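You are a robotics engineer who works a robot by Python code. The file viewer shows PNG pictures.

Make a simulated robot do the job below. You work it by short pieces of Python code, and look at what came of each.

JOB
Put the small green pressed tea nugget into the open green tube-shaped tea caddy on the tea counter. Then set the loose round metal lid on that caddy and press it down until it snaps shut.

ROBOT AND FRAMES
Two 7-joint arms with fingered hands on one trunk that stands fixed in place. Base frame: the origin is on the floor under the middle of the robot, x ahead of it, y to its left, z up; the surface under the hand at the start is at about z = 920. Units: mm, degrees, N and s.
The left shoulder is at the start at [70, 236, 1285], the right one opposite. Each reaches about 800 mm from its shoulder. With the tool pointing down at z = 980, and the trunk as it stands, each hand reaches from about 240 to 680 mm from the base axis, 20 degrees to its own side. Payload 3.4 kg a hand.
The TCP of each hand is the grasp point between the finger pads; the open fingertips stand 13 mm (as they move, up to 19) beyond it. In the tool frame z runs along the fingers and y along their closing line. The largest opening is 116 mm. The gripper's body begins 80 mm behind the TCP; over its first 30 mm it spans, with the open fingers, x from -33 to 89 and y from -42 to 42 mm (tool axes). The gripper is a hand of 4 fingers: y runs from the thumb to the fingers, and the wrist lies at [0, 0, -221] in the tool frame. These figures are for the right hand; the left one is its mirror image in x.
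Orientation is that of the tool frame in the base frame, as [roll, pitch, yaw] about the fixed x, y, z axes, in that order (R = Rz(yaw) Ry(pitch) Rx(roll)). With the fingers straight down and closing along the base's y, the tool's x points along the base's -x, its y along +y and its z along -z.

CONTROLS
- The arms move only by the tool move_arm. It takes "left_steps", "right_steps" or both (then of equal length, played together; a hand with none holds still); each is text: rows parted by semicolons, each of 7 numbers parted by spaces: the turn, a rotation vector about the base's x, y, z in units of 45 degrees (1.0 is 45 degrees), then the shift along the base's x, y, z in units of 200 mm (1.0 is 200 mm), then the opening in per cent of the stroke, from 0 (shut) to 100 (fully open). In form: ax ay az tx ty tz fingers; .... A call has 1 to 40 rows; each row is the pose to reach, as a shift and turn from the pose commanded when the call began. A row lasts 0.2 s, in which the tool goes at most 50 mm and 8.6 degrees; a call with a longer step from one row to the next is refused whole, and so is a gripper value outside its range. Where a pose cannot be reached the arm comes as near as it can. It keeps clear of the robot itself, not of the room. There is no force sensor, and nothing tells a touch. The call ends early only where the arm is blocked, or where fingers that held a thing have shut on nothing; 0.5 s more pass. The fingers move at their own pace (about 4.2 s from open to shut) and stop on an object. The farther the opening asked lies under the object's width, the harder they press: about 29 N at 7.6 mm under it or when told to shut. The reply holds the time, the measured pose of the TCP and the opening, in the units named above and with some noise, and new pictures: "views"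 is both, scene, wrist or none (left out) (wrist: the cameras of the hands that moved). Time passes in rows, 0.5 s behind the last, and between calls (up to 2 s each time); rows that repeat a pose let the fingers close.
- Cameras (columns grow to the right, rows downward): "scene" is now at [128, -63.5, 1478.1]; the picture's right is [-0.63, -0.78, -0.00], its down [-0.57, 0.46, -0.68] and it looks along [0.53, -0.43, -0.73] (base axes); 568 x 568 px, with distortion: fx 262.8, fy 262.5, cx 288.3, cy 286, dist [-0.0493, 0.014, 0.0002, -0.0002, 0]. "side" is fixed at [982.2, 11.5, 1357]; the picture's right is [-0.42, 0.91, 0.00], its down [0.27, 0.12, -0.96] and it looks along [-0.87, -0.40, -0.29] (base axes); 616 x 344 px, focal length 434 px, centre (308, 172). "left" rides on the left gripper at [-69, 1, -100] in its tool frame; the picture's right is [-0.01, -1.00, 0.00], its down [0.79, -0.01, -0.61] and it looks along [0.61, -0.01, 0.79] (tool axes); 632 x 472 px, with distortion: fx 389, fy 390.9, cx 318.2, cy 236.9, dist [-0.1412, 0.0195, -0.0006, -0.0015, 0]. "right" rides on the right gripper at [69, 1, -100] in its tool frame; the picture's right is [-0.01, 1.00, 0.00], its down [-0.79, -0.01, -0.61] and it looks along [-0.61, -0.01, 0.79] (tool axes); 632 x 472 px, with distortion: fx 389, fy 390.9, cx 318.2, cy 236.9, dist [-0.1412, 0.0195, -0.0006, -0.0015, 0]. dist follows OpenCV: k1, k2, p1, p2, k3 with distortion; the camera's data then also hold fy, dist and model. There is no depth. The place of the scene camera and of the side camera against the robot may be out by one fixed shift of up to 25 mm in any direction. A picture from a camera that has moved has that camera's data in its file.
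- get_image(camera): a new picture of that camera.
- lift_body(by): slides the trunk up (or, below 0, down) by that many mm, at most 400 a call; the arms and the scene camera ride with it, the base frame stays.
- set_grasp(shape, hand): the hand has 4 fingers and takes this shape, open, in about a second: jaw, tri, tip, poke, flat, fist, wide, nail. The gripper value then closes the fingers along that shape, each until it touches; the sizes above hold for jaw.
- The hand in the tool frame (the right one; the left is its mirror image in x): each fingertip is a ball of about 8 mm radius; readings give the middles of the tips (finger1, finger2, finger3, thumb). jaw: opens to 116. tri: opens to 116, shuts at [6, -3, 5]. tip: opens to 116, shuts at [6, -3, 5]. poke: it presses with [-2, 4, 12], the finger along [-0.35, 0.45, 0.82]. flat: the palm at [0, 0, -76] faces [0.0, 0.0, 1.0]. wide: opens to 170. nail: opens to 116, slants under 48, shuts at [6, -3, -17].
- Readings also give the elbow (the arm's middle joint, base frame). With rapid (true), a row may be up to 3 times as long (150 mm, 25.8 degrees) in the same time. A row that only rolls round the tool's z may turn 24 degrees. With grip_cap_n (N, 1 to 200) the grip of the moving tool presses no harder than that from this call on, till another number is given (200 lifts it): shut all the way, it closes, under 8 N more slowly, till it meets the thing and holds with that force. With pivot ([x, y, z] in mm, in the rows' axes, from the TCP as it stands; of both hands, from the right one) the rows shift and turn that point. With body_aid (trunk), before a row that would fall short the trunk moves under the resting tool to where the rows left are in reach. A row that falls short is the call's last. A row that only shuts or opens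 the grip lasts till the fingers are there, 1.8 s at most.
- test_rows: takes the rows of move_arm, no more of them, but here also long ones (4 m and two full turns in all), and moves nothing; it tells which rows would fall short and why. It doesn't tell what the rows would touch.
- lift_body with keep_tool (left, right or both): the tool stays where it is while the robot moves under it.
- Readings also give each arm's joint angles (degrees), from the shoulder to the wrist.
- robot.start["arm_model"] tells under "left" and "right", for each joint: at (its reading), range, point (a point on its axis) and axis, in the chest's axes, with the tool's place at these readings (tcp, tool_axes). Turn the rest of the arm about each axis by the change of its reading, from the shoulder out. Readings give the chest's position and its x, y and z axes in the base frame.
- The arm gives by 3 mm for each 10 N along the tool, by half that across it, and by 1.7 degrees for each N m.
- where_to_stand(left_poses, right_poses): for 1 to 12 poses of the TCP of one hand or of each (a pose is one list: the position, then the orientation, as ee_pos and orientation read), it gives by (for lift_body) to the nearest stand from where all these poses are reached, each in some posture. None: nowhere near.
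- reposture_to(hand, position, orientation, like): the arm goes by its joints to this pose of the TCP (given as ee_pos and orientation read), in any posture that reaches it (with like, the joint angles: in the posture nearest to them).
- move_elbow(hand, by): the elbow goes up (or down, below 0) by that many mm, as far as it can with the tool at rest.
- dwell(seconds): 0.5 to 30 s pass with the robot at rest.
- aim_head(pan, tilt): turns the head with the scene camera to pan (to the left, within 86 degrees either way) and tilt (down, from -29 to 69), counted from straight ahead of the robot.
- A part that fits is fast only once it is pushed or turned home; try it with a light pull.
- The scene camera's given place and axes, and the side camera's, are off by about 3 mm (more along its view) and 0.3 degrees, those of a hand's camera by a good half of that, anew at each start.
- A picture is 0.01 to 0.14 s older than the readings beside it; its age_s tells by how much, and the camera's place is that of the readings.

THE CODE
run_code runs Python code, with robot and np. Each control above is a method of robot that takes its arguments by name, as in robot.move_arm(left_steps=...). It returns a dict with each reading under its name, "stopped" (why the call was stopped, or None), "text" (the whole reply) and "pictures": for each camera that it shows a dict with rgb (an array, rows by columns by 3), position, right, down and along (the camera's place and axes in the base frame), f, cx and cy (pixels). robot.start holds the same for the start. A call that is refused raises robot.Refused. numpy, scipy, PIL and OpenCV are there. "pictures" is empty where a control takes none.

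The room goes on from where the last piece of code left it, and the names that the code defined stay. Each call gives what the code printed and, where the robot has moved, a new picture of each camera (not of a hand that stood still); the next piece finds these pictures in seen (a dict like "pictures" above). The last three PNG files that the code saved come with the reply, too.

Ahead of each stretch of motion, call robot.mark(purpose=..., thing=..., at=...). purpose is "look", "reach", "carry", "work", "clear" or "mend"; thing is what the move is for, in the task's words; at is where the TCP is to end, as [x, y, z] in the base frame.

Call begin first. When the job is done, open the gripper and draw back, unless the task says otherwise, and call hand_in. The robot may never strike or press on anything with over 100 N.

Request:
begin()

```text
The code runs in /workdir/runs/start0.
time_s: 0.0
left_ee_pos: [406.7, -66.4, 1323.1]
left_orientation: [-180.0, -0.1, 180.0]
left_opening: 115.7
left_shape: jaw
left_fingertips: [[-18.7, 66.2, 5.3], [18.1, 65.3, 5.2], [18.5, -66.1, 4.7], [-19.1, -66.3, 5.6]]
left_joint angles: [140.3, -3.3, -108.2, 64.4, -36.7, 96.5, -27.6]
left_elbow: [252.6, 192.4, 1487.8]
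right_ee_pos: [324.2, -374.2, 1318.4]
right_orientation: [179.8, -0.1, 180.0]
right_opening: 115.7
right_shape: jaw
right_fingertips: [[19.1, 66.0, 5.4], [-19.2, 65.9, 5.4], [-18.6, -65.2, 4.5], [18.9, -65.2, 4.8]]
right_joint angles: [18.6, 124.1, 10.3, 108.7, -47.8, 105.1, 112.0]
right_elbow: [47.4, -462.2, 1445.5]
trunk travel left (down, up): [-791.0, 149.0]
chest position: [2.2, -1.4, 1285.4]
chest axes: [[1.0, -0.0002, -0.0019], [0.0002, 1.0, 0.0017], [0.0019, -0.0017, 1.0]]
head pan, tilt: [-39.0, 46.8]
at 0 s; pictures: scene, right, left, side
```

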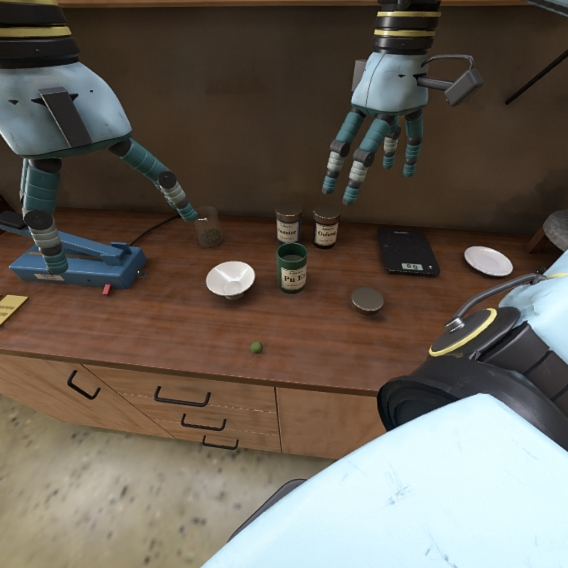

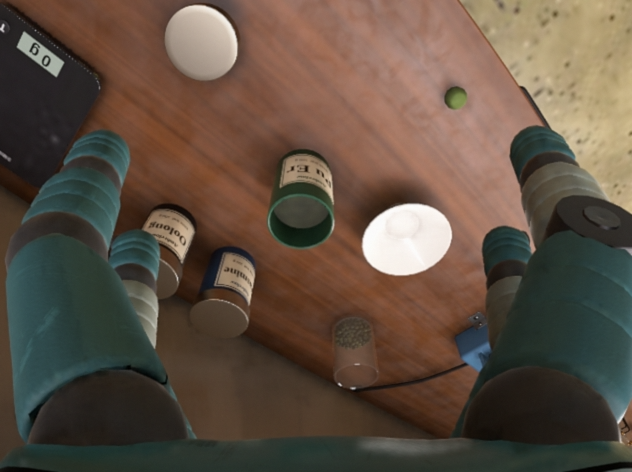

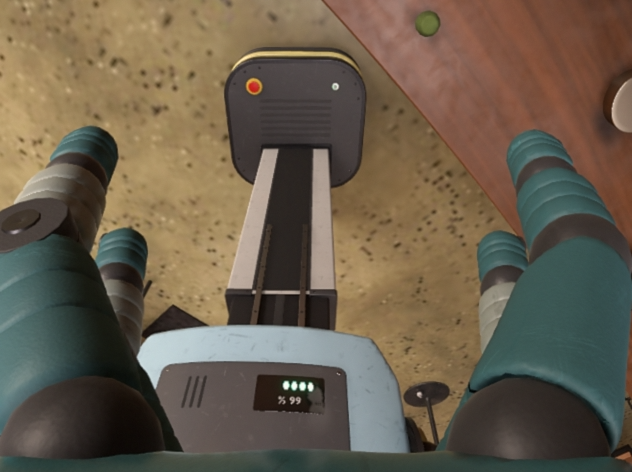

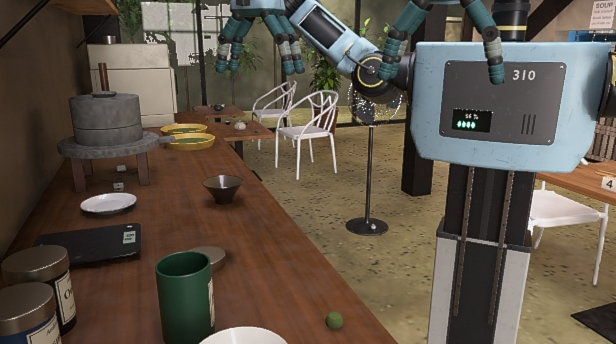

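```python
import cv2, json
from PIL import Image
S=robot.start
print(S.keys())
for k,p in S['pictures'].items():
    print(k,{a:(b if a!='rgb' else b.shape) for a,b in p.items()})
print(S['arm_model'])
def crop(p,box,s,name):
    im=Image.fromarray(p['rgb'] if isinstance(p,dict) else p).crop(box)
    im=im.resize((im.width*s,im.height*s),Image.BICUBIC); im.save(name)
P=S['pictures']
crop(P['scene'],(190,190,410,370),5,'a.png')
crop(P['right'],(150,0,490,280),3,'b.png')
crop(P['side'],(130,200,370,344),5,'c.png')
```

```text
dict_keys(['stopped', 'text', 'time_s', 'left_ee_pos', 'left_orientation', 'left_opening', 'left_shape', 'left_fingertips', 'left_joint angles', 'left_elbow', 'right_ee_pos', 'right_orientation', 'right_opening', 'right_shape', 'right_fingertips', 'right_joint angles', 'right_elbow', 'trunk travel left (down, up)', 'chest position', 'chest axes', 'head pan, tilt', 'pictures', 'arm_model'])
scene {'position': array([ 128. ,  -63.5, 1478.1]), 'right': array([-6.301e-01, -7.765e-01, -1.000e-04]), 'down': array([-0.5677,  0.4608, -0.6822]), 'along': array([ 0.5297, -0.4298, -0.7312]), 'f': 262.8, 'cx': 288.3, 'cy': 286.0, 'fy': 262.5, 'dist': array([-0.0493,  0.014 ,  0.0002, -0.0002,  0.    ]), 'model': 'radial', 'age_s': 0.028, 'rgb': (568, 568, 3)}
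right {'position': array([ 255.9, -373.5, 1420. ]), 'right': array([0.0094, 1.    , 0.0011]), 'down': array([ 0.7952, -0.0081,  0.6064]), 'along': array([ 0.6064, -0.0048, -0.7952]), 'f': 389.0, 'cx': 318.2, 'cy': 236.9, 'fy': 390.9, 'dist': array([-0.1412,  0.0195, -0.0006, -0.0015,  0.    ]), 'model': 'radial', 'age_s': 0.036, 'rgb': (472, 632, 3)}
left {'position': array([ 474.4,  -65. , 1424.6]), 'right': array([ 9.8e-03, -1.0e+00,  8.0e-04]), 'down': array([-0.7951, -0.0074,  0.6064]), 'along': array([-0.6064, -0.0065, -0.7951]), 'f': 389.0, 'cx': 318.2, 'cy': 236.9, 'fy': 390.9, 'dist': array([-0.1412,  0.0195, -0.0006, -0.0015,  0.    ]), 'model': 'radial', 'age_s': 0.023, 'rgb': (472, 632, 3)}
side {'position': array([ 982.2,   11.5, 1357. ]), 'right': array([-0.4158,  0.9095,  0.    ]), 'down': array([ 0.2651,  0.1212, -0.9566]), 'along': array([-0.87  , -0.3978, -0.2915]), 'f': 434.3, 'cx': 308.0, 'cy': 172.0, 'age_s': 0.036, 'rgb': (344, 616, 3)}
{'left': {'at': [140.31, -3.29, -108.17, 64.37, -36.71, 96.47, -27.59], 'range': [[-66.0, 170.0], [-23.0, 147.0], [-147.0, 147.0], [2.0, 144.0], [-164.0, 164.0], [-115.0, 115.0], [-172.0, 172.0]], 'point': [[67.6, 171.3, -0.1], [67.6, 238.2, -0.2], [119.8, 233.6, 63.0], [247.5, 195.7, 203.4], [306.1, 120.5, 237.7], [401.2, -61.1, 261.8], [401.4, -61.3, 206.8]], 'axis': [[0.0, -1.0, 0.0017], [-0.7706, 0.0011, 0.6373], [-0.6362, 0.0562, -0.7695], [0.7436, 0.3103, -0.5922], [-0.4605, 0.8799, -0.1172], [0.8859, 0.4638, 0.0017], [-0.0036, 0.0033, 1.0]], 'slides': [False, False, False, False, False, False, False], 'tcp': [402.0, -61.8, 40.4], 'tool_axes': [[-1.0, -0.0008, -0.0036], [-0.0008, 1.0, -0.0033], [0.0036, -0.0033, -1.0]]}, 'right': {'at': [18.6, 124.1, 10.33, 108.69, -47.8, 105.07, 111.95], 'range': [[-66.0, 170.0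], [-23.0, 147.0], [-147.0, 147.0], [2.0, 144.0], [-164.0, 164.0], [-115.0, 115.0], [-172.0, 172.0]], 'point': [[67.6, -167.1, 0.5], [67.6, -234.0, 0.6], [52.9, -301.8, 44.3], [43.8, -457.3, 159.3], [134.0, -443.8, 203.3], [318.7, -369.2, 257.3], [318.8, -369.4, 202.3]], 'axis': [[0.0, -1.0, 0.0017], [-0.9472, -0.0005, -0.3208], [-0.1798, -0.8272, 0.5324], [-0.4312, 0.5527, 0.7131], [0.8952, 0.361, 0.2614], [-0.3733, 0.9277, -0.0029], [0.0025, -0.0021, -1.0]], 'slides': [False, False, False, False, False, False, False], 'tcp': [319.3, -369.7, 35.9], 'tool_axes': [[-1.0, 0.0006, -0.0025], [0.0006, 1.0, -0.0021], [0.0025, -0.0021, -1.0]]}}
at 0 s; pictures: a.png, b.png, c.png
```

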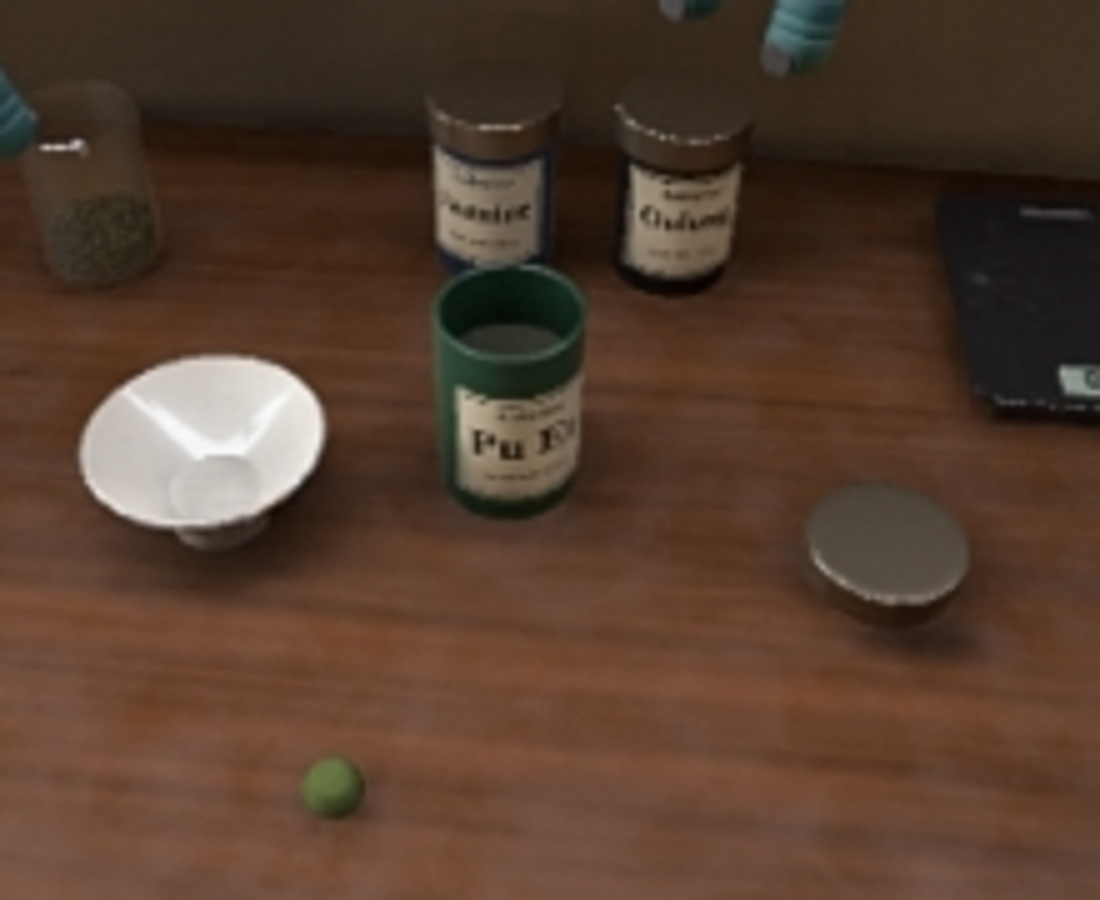

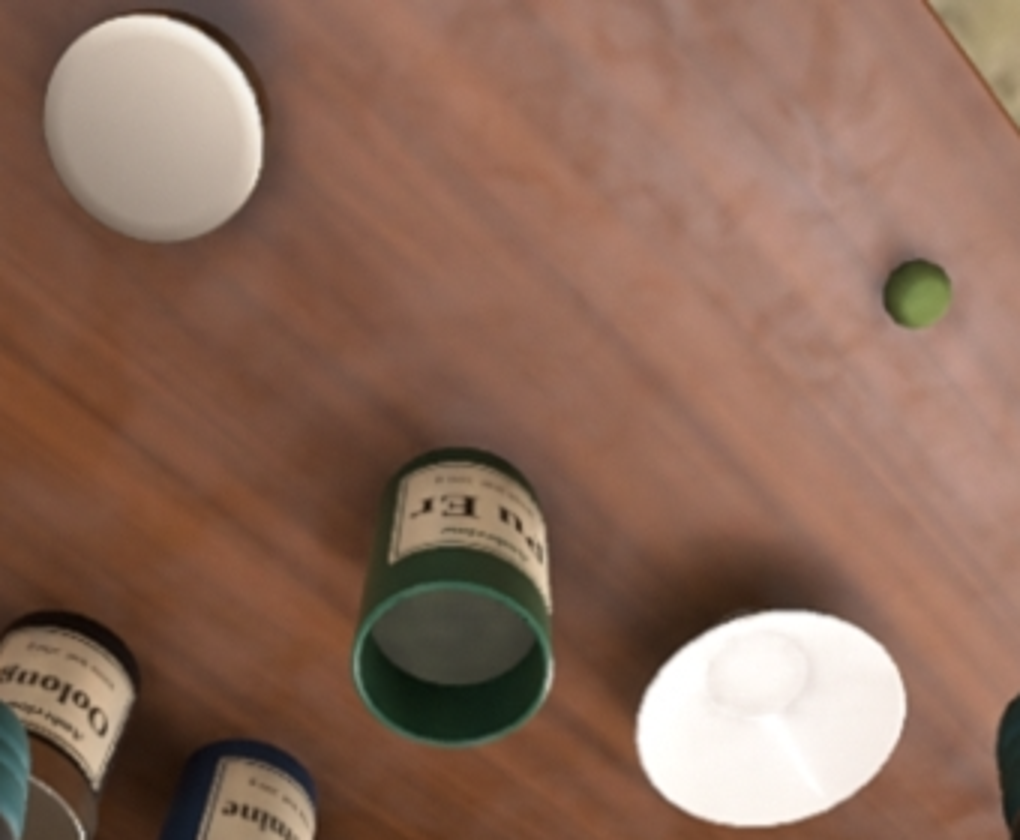

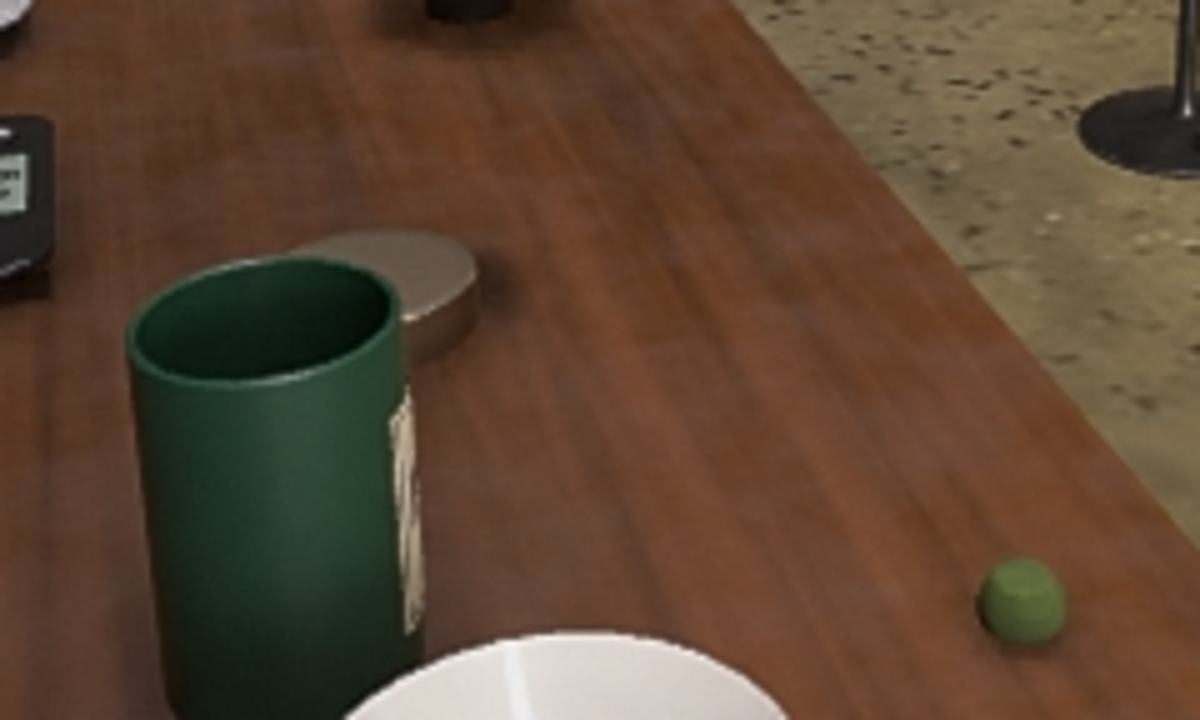

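```python
from scipy.optimize import least_squares
from scipy.spatial.transform import Rotation as Rot
def KD(p):
    K=np.array([[p['f'],0,p['cx']],[0,p.get('fy',p['f']),p['cy']],[0,0,1.]])
    return K,np.array(p.get('dist',np.zeros(5)),float)
def Rm(p): return np.array([p['right'],p['down'],p['along']])
def ray(p,uv):
    K,D=KD(p)
    uv=np.array(uv,float).reshape(-1,1,2)
    n=cv2.undistortPointsIter(uv,K,D,None,None,(3,50,1e-9)).reshape(-1,2)
    d=np.c_[n,np.ones(len(n))]@Rm(p)
    d/=np.linalg.norm(d,axis=1)[:,None]
    return d.squeeze()
def proj(p,X,shift=0):
    K,D=KD(p)
    X=(np.array(X,float).reshape(-1,3)-p['position']-shift)@Rm(p).T
    return cv2.projectPoints(X,np.zeros(3),np.zeros(3),K,D)[0].reshape(-1,2).squeeze()
def onz(p,uv,z,shift=0):
    d=ray(p,uv); o=p['position']+shift
    return o+d*((z-o[2])/d[...,2])[...,None]
def tri(obs):
    A=np.zeros((3,3));b=np.zeros(3)
    for p,uv in obs:
        d=ray(p,uv);M=np.eye(3)-np.outer(d,d);A+=M;b+=M@p['position']
    X=np.linalg.solve(A,b)
    return X,[np.round(proj(p,X)-uv,1) for p,uv in obs]
np.set_printoptions(precision=2,suppress=True)
def green(p,c,r=20):
    x0,y0=max(0,int(c[0])-r),max(0,int(c[1])-r)
    a=p['rgb'][y0:int(c[1])+r,x0:int(c[0])+r].astype(float)
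    m=(a[...,1]-a[...,0])>-5
    m&=(a[...,1]-a[...,2])>8
    n,l,st,ce=cv2.connectedComponentsWithStats(m.astype(np.uint8))
    i=1+np.argmax(st[1:,4])
    return ce[i]+[x0,y0],st[i]
N={}
for k,c in dict(scene=(256,347),right=(456,98),left=(427,24),side=(334,320)).items():
    N[k],st=green(P[k],c);print(k,N[k],st,onz(P[k],N[k],932))
print(tri([(P[k],N[k]) for k in ['left','right']]))
print(tri([(P[k],N[k]) for k in ['scene','side']]))
print(tri([(P[k],N[k]) for k in N]))
crop(P['left'],(400,0,460,50),14,'a.png')
crop(P['right'],(430,75,490,125),14,'b.png')
crop(P['side'],(305,295,365,344),14,'c.png')
```

```text
scene [256.02 347.05] [15 15 11 11 98] [ 419.27 -202.49  932.  ]
right [455.52  97.77] [  9   9  22  22 358] [ 407.2  -198.51  932.  ]
left [427.12  23.25] [  9   8  23  24 425] [ 412.89 -193.81  932.  ]
side [334.19 319.9 ] [ 12  12  17  16 211] [ 428.07 -196.22  932.  ]
(array([ 410.92, -195.69,  922.62]), [array([-0.6,  0.7]), array([-0.5,  0.6])])
(array([ 421.14, -201.23,  927.2 ]), [array([-0.7,  0.8]), array([-1.4, -0.7])])
(array([ 414.69, -198.7 ,  926.37]), [array([-0. ,  3.5]), array([-2.4,  4.3]), array([ 3.1, -2. ]), array([ 1.5, -2.1])])
at 0 s; pictures: a.png, b.png, c.png
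```

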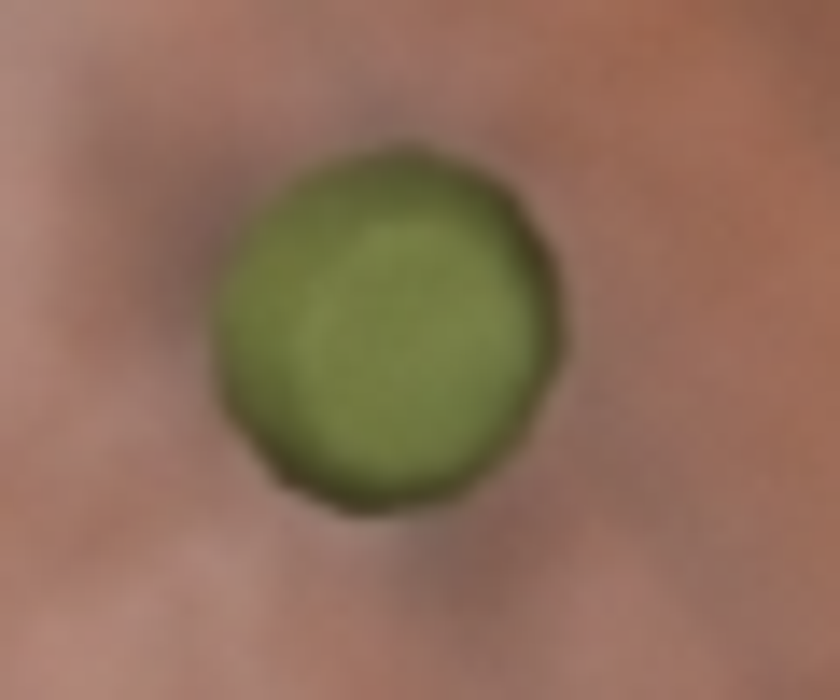

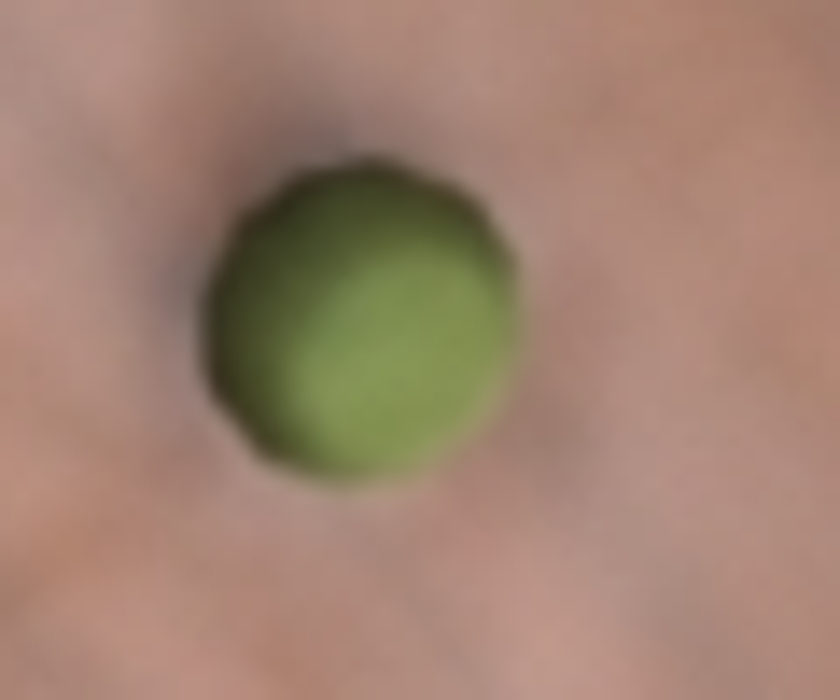

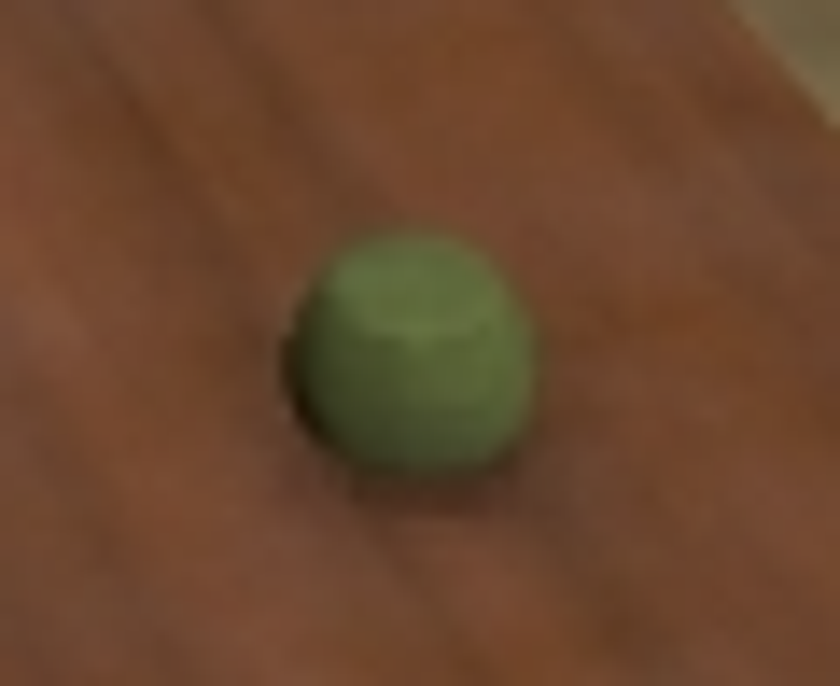

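```python
def avg(cam,n=6):
    ps=[]
    for i in range(n):
        r=robot.get_image(camera=cam)
        ps.append(r['pictures'][cam])
    p=dict(ps[0])
    p['rgb']=np.mean([q['rgb'].astype(float) for q in ps],0).round().astype(np.uint8)
    for k in ['position','right','down','along']:
        p[k]=np.mean([q[k] for q in ps],0)
    p['sd']=np.std([q['position'] for q in ps],0)
    return p
r=robot.get_image(camera='right'); print(r['text'])
A={k:avg(k) for k in ['scene','side','left','right']}
for k in A: print(k,A[k]['position'],A[k]['sd'],A[k]['along'])
crop(A['right'],(255,140,355,260),9,'a.png')
crop(A['right'],(150,0,250,100),10,'b.png')
crop(A['side'],(145,235,245,344),10,'c.png')
```

```text
taken
scene [ 128.   -63.5 1478.1] [0. 0. 0.] [ 0.53 -0.43 -0.73]
side [ 982.2   11.5 1357. ] [0. 0. 0.] [-0.87 -0.4  -0.29]
left [ 474.4  -65.  1424.6] [0. 0. 0.] [-0.61 -0.01 -0.8 ]
right [ 255.9 -373.5 1420. ] [0. 0. 0.] [ 0.61 -0.   -0.8 ]
at 0 s; pictures: a.png, b.png, c.png
```

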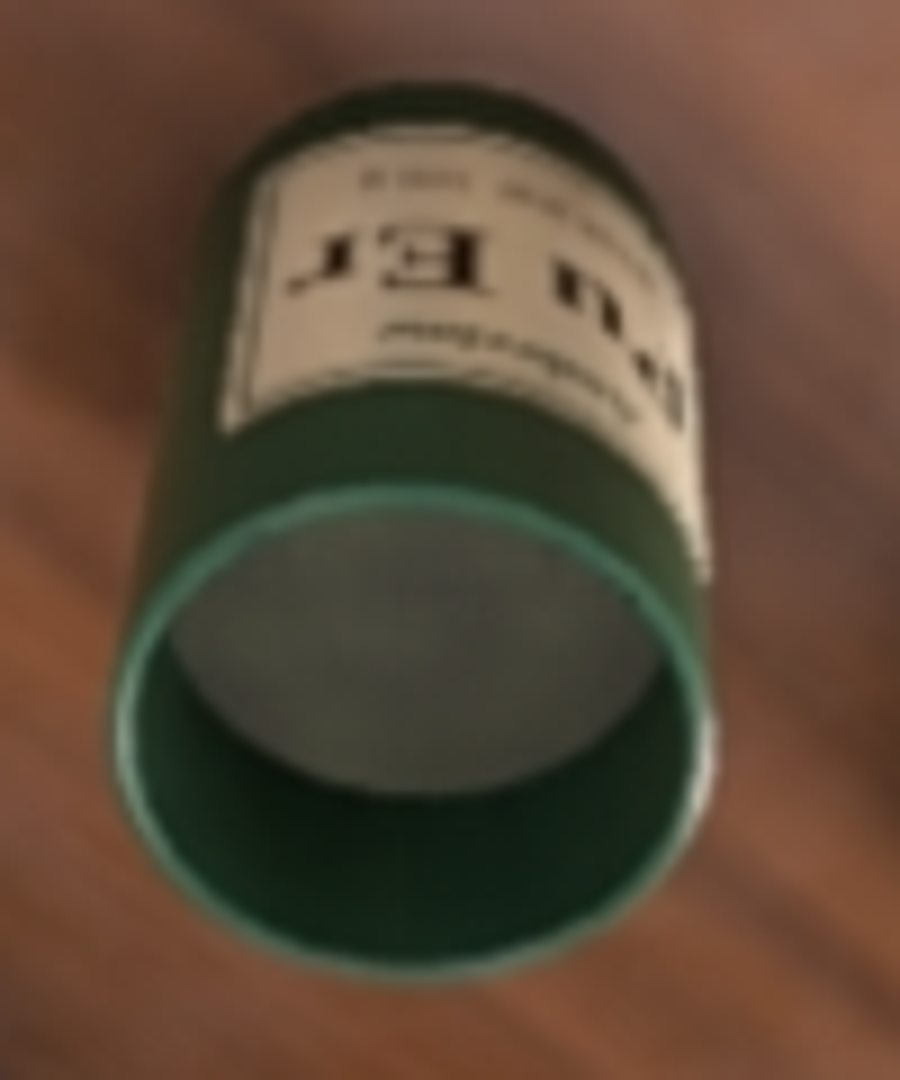

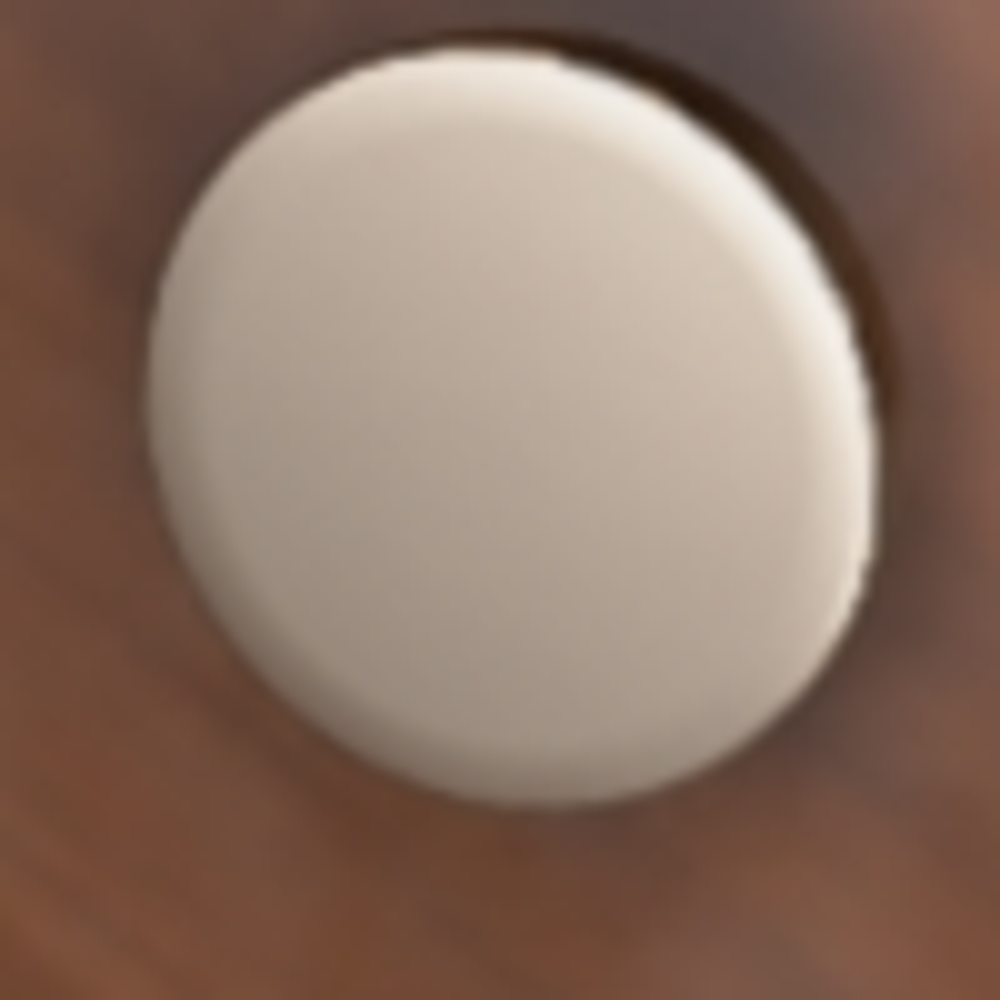

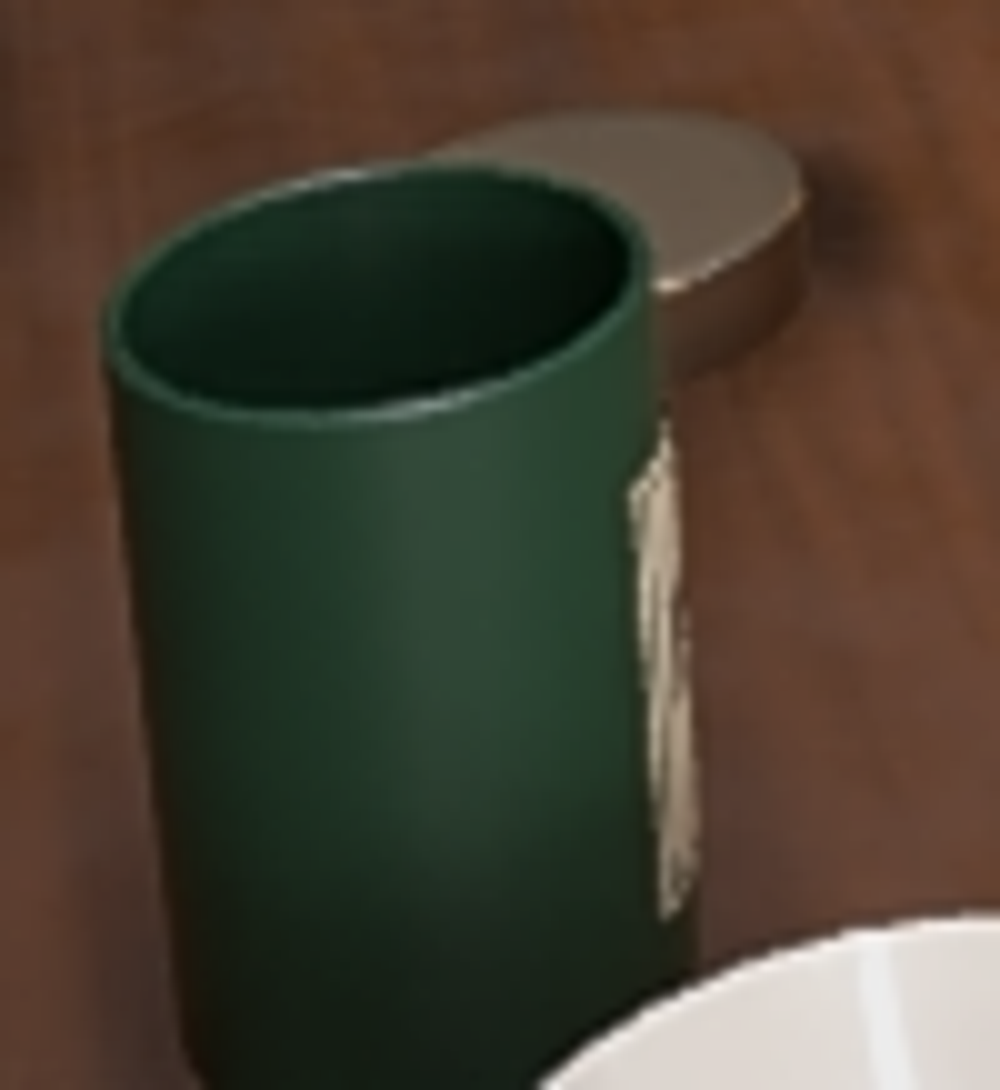

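```python
crop(A['scene'],(262,235,322,300),15,'a.png')
crop(A['scene'],(340,275,400,330),15,'b.png')
crop(A['left'],(572,60,632,145),11,'c.png')
```

```text
at 0 s; pictures: a.png, b.png, c.png
```

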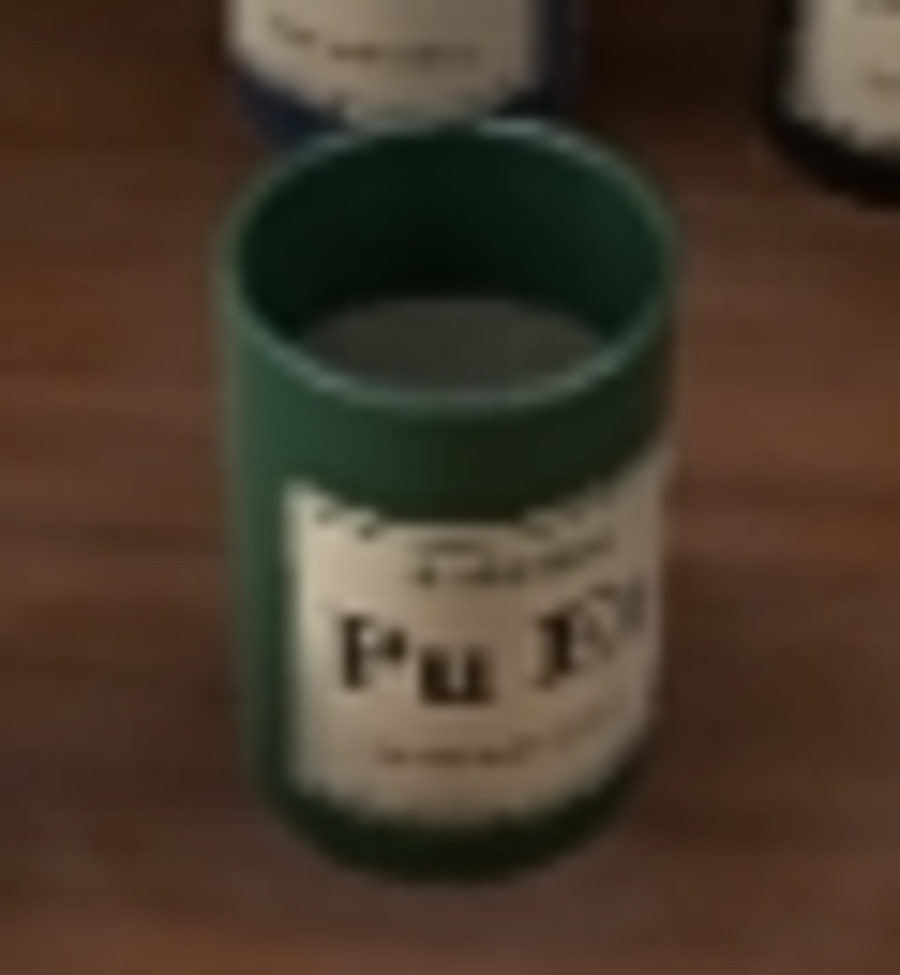

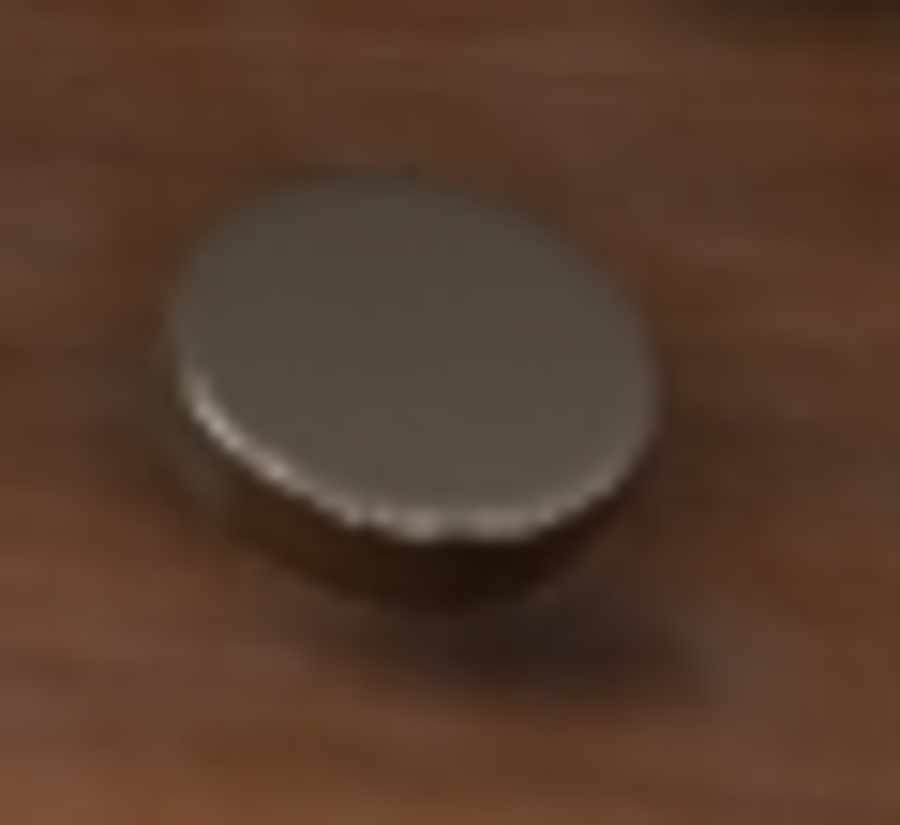

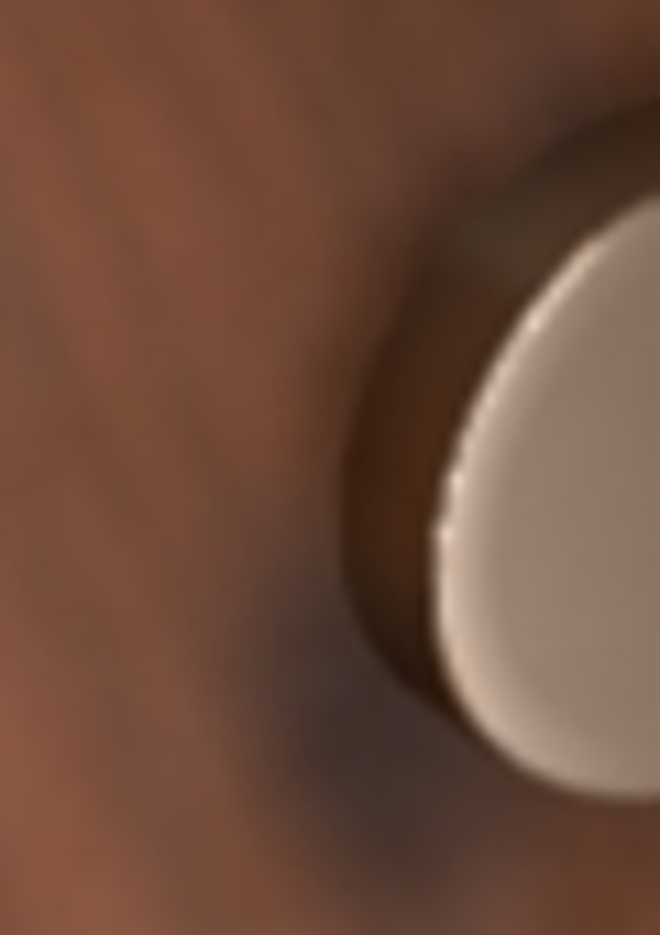

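```python
def px(pts,o,s): return np.array(pts,float)/s+o-0.5
O={}
O['rim']=[('right',px([(108,730),(412,985),(720,740),(400,480),(190,910),(630,910),(200,555),(620,560)],(255,140),9)),
 ('side',px([(103,335),(430,155),(652,250),(320,430),(200,222),(560,370),(170,405),(580,182)],(145,235),10)),
 ('scene',px([(218,265),(682,260),(450,415),(460,112),(290,365),(610,368),(610,152),(290,160)],(262,235),15))]
O['base']=[('right',px([(430,80),(300,115),(560,118),(630,178),(235,170)],(255,140),9)),
 ('scene',px([(450,887),(330,860),(570,850)],(262,235),15))]
O['lid']=[('right',px([(146,400),(480,45),(880,480),(540,808),(250,140),(760,180),(790,710),(250,670)],(150,0),10)),
 ('left',px([(432,570),(620,800),(650,195),(520,325),(485,735),(457,440)],(572,60),11)),
 ('scene',px([(168,330),(370,173),(660,390),(460,542),(260,472),(580,255),(590,505),(230,215)],(340,275),15)),
 ('side',px([(640,108),(808,190),(670,293),(760,252),(500,125),(760,130)],(145,235),10))]
O['lidb']=[('left',px([(338,510),(365,370),(440,240),(550,145),(370,640)],(572,60),11)),
 ('side',px([(690,382),(770,335)],(145,235),10)),
 ('scene',px([(440,612),(300,575),(560,580)],(340,275),15)),
 ('right',px([(700,85),(800,180),(870,290),(600,38)],(150,0),10))]
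def cres(p,uv,c,r,shift=0):
    X=onz(p,uv,c[2],shift).reshape(-1,3)
    v=X[:,:2]-c[:2]; n=v/np.linalg.norm(v,axis=1)[:,None]
    th=np.linspace(0,2*np.pi,720)
    C=proj(p,np.c_[c[0]+r*np.cos(th),c[1]+r*np.sin(th),np.full(720,c[2])],shift)
    return np.array([-cv2.pointPolygonTest(C.astype(np.float32).reshape(-1,1,2),(float(u),float(v)),True) for u,v in np.reshape(uv,(-1,2))])
def res(x):
    cx,cy,zr,rc,zt,lx,ly,zl,rl,nx,ny,nz=x[:12]
    sh=dict(scene=x[12:15]+x[15:18],side=x[12:15]+x[18:21],left=x[21:24],right=x[24:27])
    out=[]
    for k,c,r in [('rim',(cx,cy,zr),rc),('base',(cx,cy,zt),rc),('lid',(lx,ly,zl),rl),('lidb',(lx,ly,zt),rl)]:
        for cam,uv in O[k]: out+=list(cres(A[cam],uv,np.array(c),r,sh[cam])/0.5)
    for cam in N: out+=list((proj(A[cam],[nx,ny,nz],sh[cam])-N[cam])/0.5)
    out+=list(x[15:21]/3)+list(x[21:27]/2)
    return np.array(out)
x0=np.r_[520,-390,1030,40,915,330,-510,940,42,411,-196,925,np.zeros(15)+0.5]
def jac(f,h=0.05):
    return lambda x: np.array([(f(x+h*e)-f(x-h*e))/(2*h) for e in np.eye(len(x))]).T
s=least_squares(res,x0,jac=jac(res)); print(s.x, np.sqrt(np.mean(s.fun**2)))
print(np.sqrt(np.diag(np.linalg.inv(s.jac.T@s.jac))))
X0=s.x
```

```text
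[ 524.96 -396.45 1041.27   40.17  921.43  339.94 -509.82  941.58   43.18
  410.71 -195.99  927.57   -8.15    5.84    2.55   -1.99    1.81   -1.51
    1.99   -1.81    1.51   -1.51   -0.96   -0.17    1.51    0.96    0.17] 0.6645106195638427
[1.67 1.65 2.25 0.25 2.68 1.45 1.94 2.62 0.27 1.49 1.49 2.68 2.79 2.79
 2.78 2.79 2.25 2.3  2.79 2.25 2.3  1.51 1.6  1.6  1.51 1.6  1.6 ]
at 0 s; pictures: none, as the robot has not moved
```

```python
tea=px([(430,797),(300,772),(560,765),(200,685),(650,680)],(255,140),9)
for z in [990,995,1000,1005,1010]:
    print(z,np.linalg.norm(onz(A['right'],tea,z,X0[24:27])[:,:2]-X0[:2],axis=1))
print('inner',np.linalg.norm(onz(A['right'],px([(138,740),(415,962),(690,745),(400,508)],(255,140),9),X0[2],X0[24:27])[:,:2]-X0[:2],axis=1))
print('bowl',onz(A['right'],[(362,240),(452,235),(405,204),(402,275)],975))
R0=Rot.from_euler('xyz',[180,0,180],degrees=True)
cmd=dict(p=np.array(S['right_ee_pos'],float),R=R0,g=100.)
def fmt(poses):
    out=[]
    for p,R,g in poses:
        rv=(R*cmd['R'].inv()).as_rotvec(degrees=True)/45; t=(np.array(p)-cmd['p'])/200
        out.append(' '.join('%.5f'%v for v in np.r_[rv,t])+' %.2f'%g)
    return '; '.join(out)
def ease(n):
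    t=np.arange(1,n+1)/n
    return 0.5-0.5*np.cos(np.pi*t)
def bez(pts,s):
    pts=[np.array(p,float) for p in pts]
    while len(pts)>1: pts=[a+(b-a)*s for a,b in zip(pts[:-1],pts[1:])]
    return pts[0]
def path(ctrl,R,g,n,start=None,turn=(0,1)):
    p0,Ra=(cmd['p'],cmd['R']) if start is None else start[:2]
    ss=np.linspace(0,1,300); C=np.array([bez([p0]+list(ctrl),s) for s in ss])
    L=np.r_[0,np.cumsum(np.linalg.norm(np.diff(C,axis=0),axis=1))]+ss*1e-6
    rv=(R*Ra.inv()).as_rotvec()
    out=[]
    for e in ease(n):
        s=np.interp(e*L[-1],L,ss); f=np.clip((e-turn[0])/(turn[1]-turn[0]),0,1)
        out.append((bez([p0]+list(ctrl),s),Rot.from_rotvec(rv*f)*Ra,g))
    return out
LOG=[]
def show(r):
    for k in ['stopped','time_s','right_ee_pos','right_orientation','right_opening','right_fingertips','right_joint angles','right_elbow','chest position']: print(k,np.array(r[k]).tolist())
def go(poses,**kw):
    r=robot.move_arm(right_steps=fmt(poses),**kw)
    cmd.update(p=np.array(poses[-1][0],float),R=poses[-1][1],g=poses[-1][2])
    LOG.append((dict(cmd),r)); print('cmd',cmd['p'],cmd['R'].as_euler('xyz',degrees=True)); show(r)
    return r
Rn=Rot.from_euler('y',-25,degrees=True)*R0
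print(Rn.as_matrix())
nug=np.array([410,-196.5,930.])
pin=np.array([19,0,9.])
pg=nug-Rn.apply(pin); print(pg)
pre=pg+[-10,0,55]
ps=path([pre+[-25,-15,90],pre],Rn,45,14)
print(robot.test_rows(right_steps=fmt(ps+[(pg,Rn,45),(pg+[0,-30,110],Rn,20),(np.array([535,-396,1060]),Rn,20),(np.array([525,-396,1100]),R0,20),(np.array([340,-510,1000]),R0,100),(np.array([340,-510,938]),R0,100),(np.array([400,-480,1080]),R0,70),(np.array([525,-396,1080]),R0,70),(np.array([525,-396,1035]),R0,70)]))['text'])
```

```text
990 [45.14 44.89 43.96 41.64 40.9 ]
995 [41.5  41.47 40.82 39.18 38.9 ]
1000 [37.87 38.09 37.75 36.89 37.11]
1005 [34.24 34.75 34.78 34.79 35.56]
1010 [30.61 31.47 31.93 32.92 34.27]
inner [35.85 35.99 37.27 37.05]
bowl [[ 601.53 -312.69  975.  ]
 [ 593.83 -180.65  975.  ]
 [ 540.34 -257.28  975.  ]
 [ 671.46 -245.31  975.  ]]
[[-0.91  0.    0.42]
 [ 0.    1.    0.  ]
 [-0.42  0.   -0.91]]
[ 423.42 -196.5   946.19]
right hand would fall short: row 12, 13, 14, 15, 16 (row 12: joint 1, 7 at its end (1 is at the shoulder); short by 5.0 mm and 0.0 degrees; another posture of the arm reaches the last pose; with body_aid the robot looks for a place from which the rows are in reach)
right fingertips at the last pose, as now bent (base frame): [[505.0, -329.0, 1030.0], [543.0, -329.0, 1030.0], [543.0, -461.0, 1030.0], [505.0, -461.0, 1030.0]]
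at 0 s; pictures: scene, side
```

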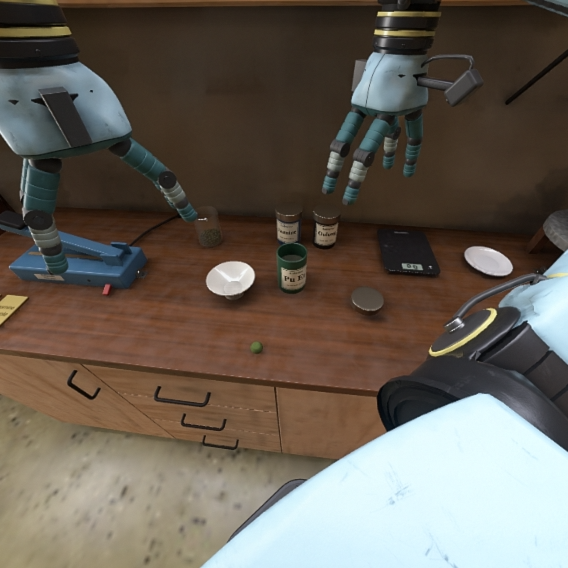

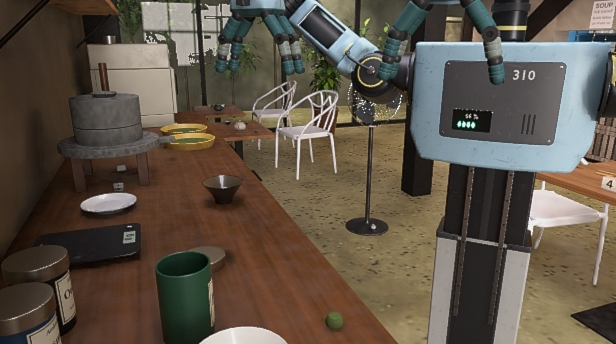

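```python
def ori(yaw,tilt): return Rot.from_euler('z',yaw,degrees=True)*Rot.from_euler('y',-tilt,degrees=True)*R0
for yaw,tilt in [(0,0),(20,0),(40,0),(20,15),(40,15),(25,25),(45,25),(60,25)]:
    Rn=ori(yaw,tilt); Rl=ori(yaw,0)
    pg=nug-Rn.apply(pin); pre=pg+[0,0,55]
    ps=path([pre+[-15,-25,90],pre],Rn,45,14)
    t=robot.test_rows(right_steps=fmt(ps+[(pg,Rn,45),(pg+[0,-30,110],Rn,20),(np.array([535,-396,1060]),Rn,20),(np.array([525,-396,1100]),Rl,20),(np.array([340,-510,1000]),Rl,100),(np.array([340,-510,938]),Rl,100),(np.array([400,-480,1080]),Rl,70),(np.array([525,-396,1080]),Rl,70),(np.array([525,-396,1035]),Rl,70)]))
    print(yaw,tilt,t['text'].split('\n')[0])
print(t)
```

```text
0 0 every row is in reach
20 0 every row is in reach
40 0 every row is in reach
20 15 every row is in reach
40 15 every row is in reach
25 25 every row is in reach
45 25 every row is in reach
60 25 every row is in reach
{'stopped': None, 'text': 'every row is in reach\nright fingertips at the last pose, as now bent (base frame): [[457.0, -378.0, 1030.0], [476.0, -345.0, 1030.0], [590.0, -411.0, 1030.0], [571.0, -444.0, 1030.0]]', 'every row is in reach': '', 'right fingertips at the last pose, as now bent (base frame)': [[457.0, -378.0, 1030.0], [476.0, -345.0, 1030.0], [590.0, -411.0, 1030.0], [571.0, -444.0, 1030.0]], 'pictures': {}}
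at 0 s; pictures: scene, side
```

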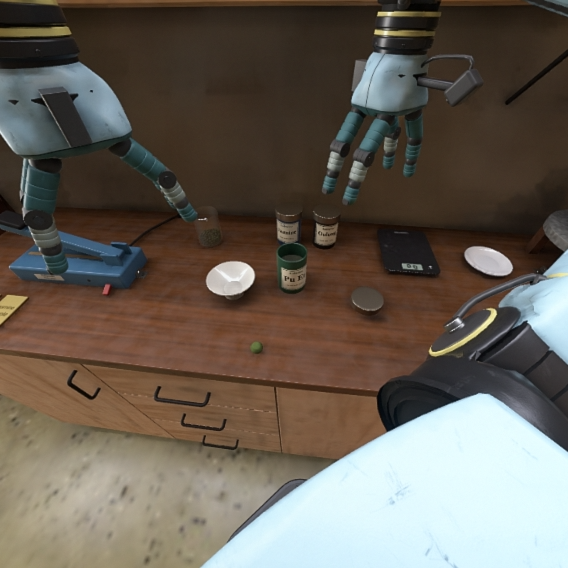

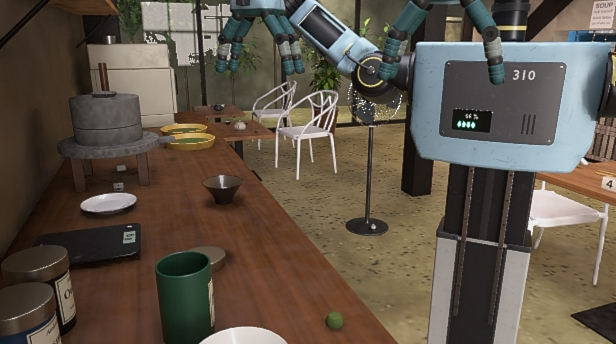

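```python
Rn=ori(35,20); pg=nug-Rn.apply(pin)
robot.mark(purpose="reach",thing="small green pressed tea nugget",at=pg.round().tolist())
r=robot.set_grasp(shape="tip",hand="right"); print(r['text'])
```

```text
time_s: 0.9
left_ee_pos: [406.6, -66.4, 1322.6]
left_orientation: [179.9, -0.2, 180.0]
left_opening: 115.7
left_shape: jaw
left_fingertips: [[-18.7, 66.2, 5.3], [18.1, 65.3, 5.2], [18.5, -66.1, 4.7], [-19.1, -66.3, 5.6]]
left_joint angles: [140.3, -3.4, -108.2, 64.3, -36.7, 96.5, -27.6]
left_elbow: [252.6, 192.4, 1487.8]
right_ee_pos: [324.1, -374.1, 1318.7]
right_orientation: [179.8, -0.1, 180.0]
right_opening: 115.7
right_shape: tip
right_fingertips: [[19.1, 66.0, 5.4], [-19.2, 65.9, 5.4], [-18.6, -65.2, 4.5], [18.9, -65.2, 4.8]]
right_joint angles: [18.6, 124.1, 10.3, 108.6, -47.7, 105.1, 111.9]
right_elbow: [47.8, -458.6, 1442.5]
trunk travel left (down, up): [-791.0, 149.0]
chest position: [2.2, -1.4, 1285.4]
chest axes: [[1.0, 0.0, -0.0019], [0.0, 1.0, 0.0016], [0.0019, -0.0016, 1.0]]
head pan, tilt: [-39.0, 46.8]
at 1 s; pictures: scene, side
```

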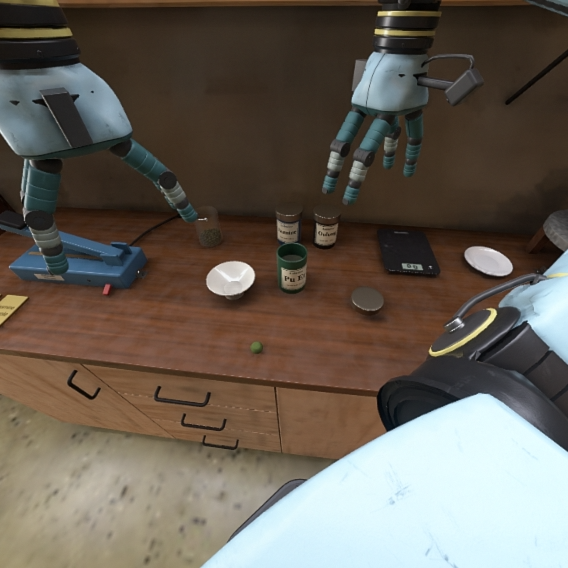

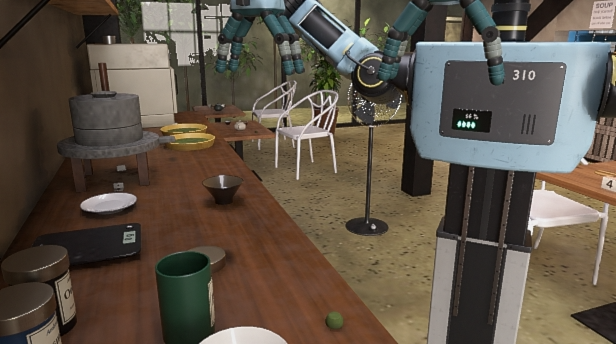

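```python
pre=pg+[0,0,50]
ps=path([pre+[-15,-25,90],pre],Rn,40,14)
r=go(ps,views="both")
V1=r['pictures']['right']
```

```text
cmd [ 422.1  -188.02  994.96] [ 180.   20. -145.]
stopped None
time_s 4.3
right_ee_pos [421.4, -187.7, 994.9]
right_orientation [179.7, 20.1, -145.3]
right_opening 47.0
right_fingertips [[19.3, 30.9, 4.4], [-19.0, 30.9, 4.5], [-19.1, -30.3, 4.1], [19.4, -31.1, 4.0]]
right_joint angles [-46.3, 133.9, 23.8, 129.8, -102.8, 32.2, 133.8]
right_elbow [230.5, -427.5, 1400.8]
chest position [3.0, -2.1, 1284.3]
at 4 s; pictures: scene, right, side
```

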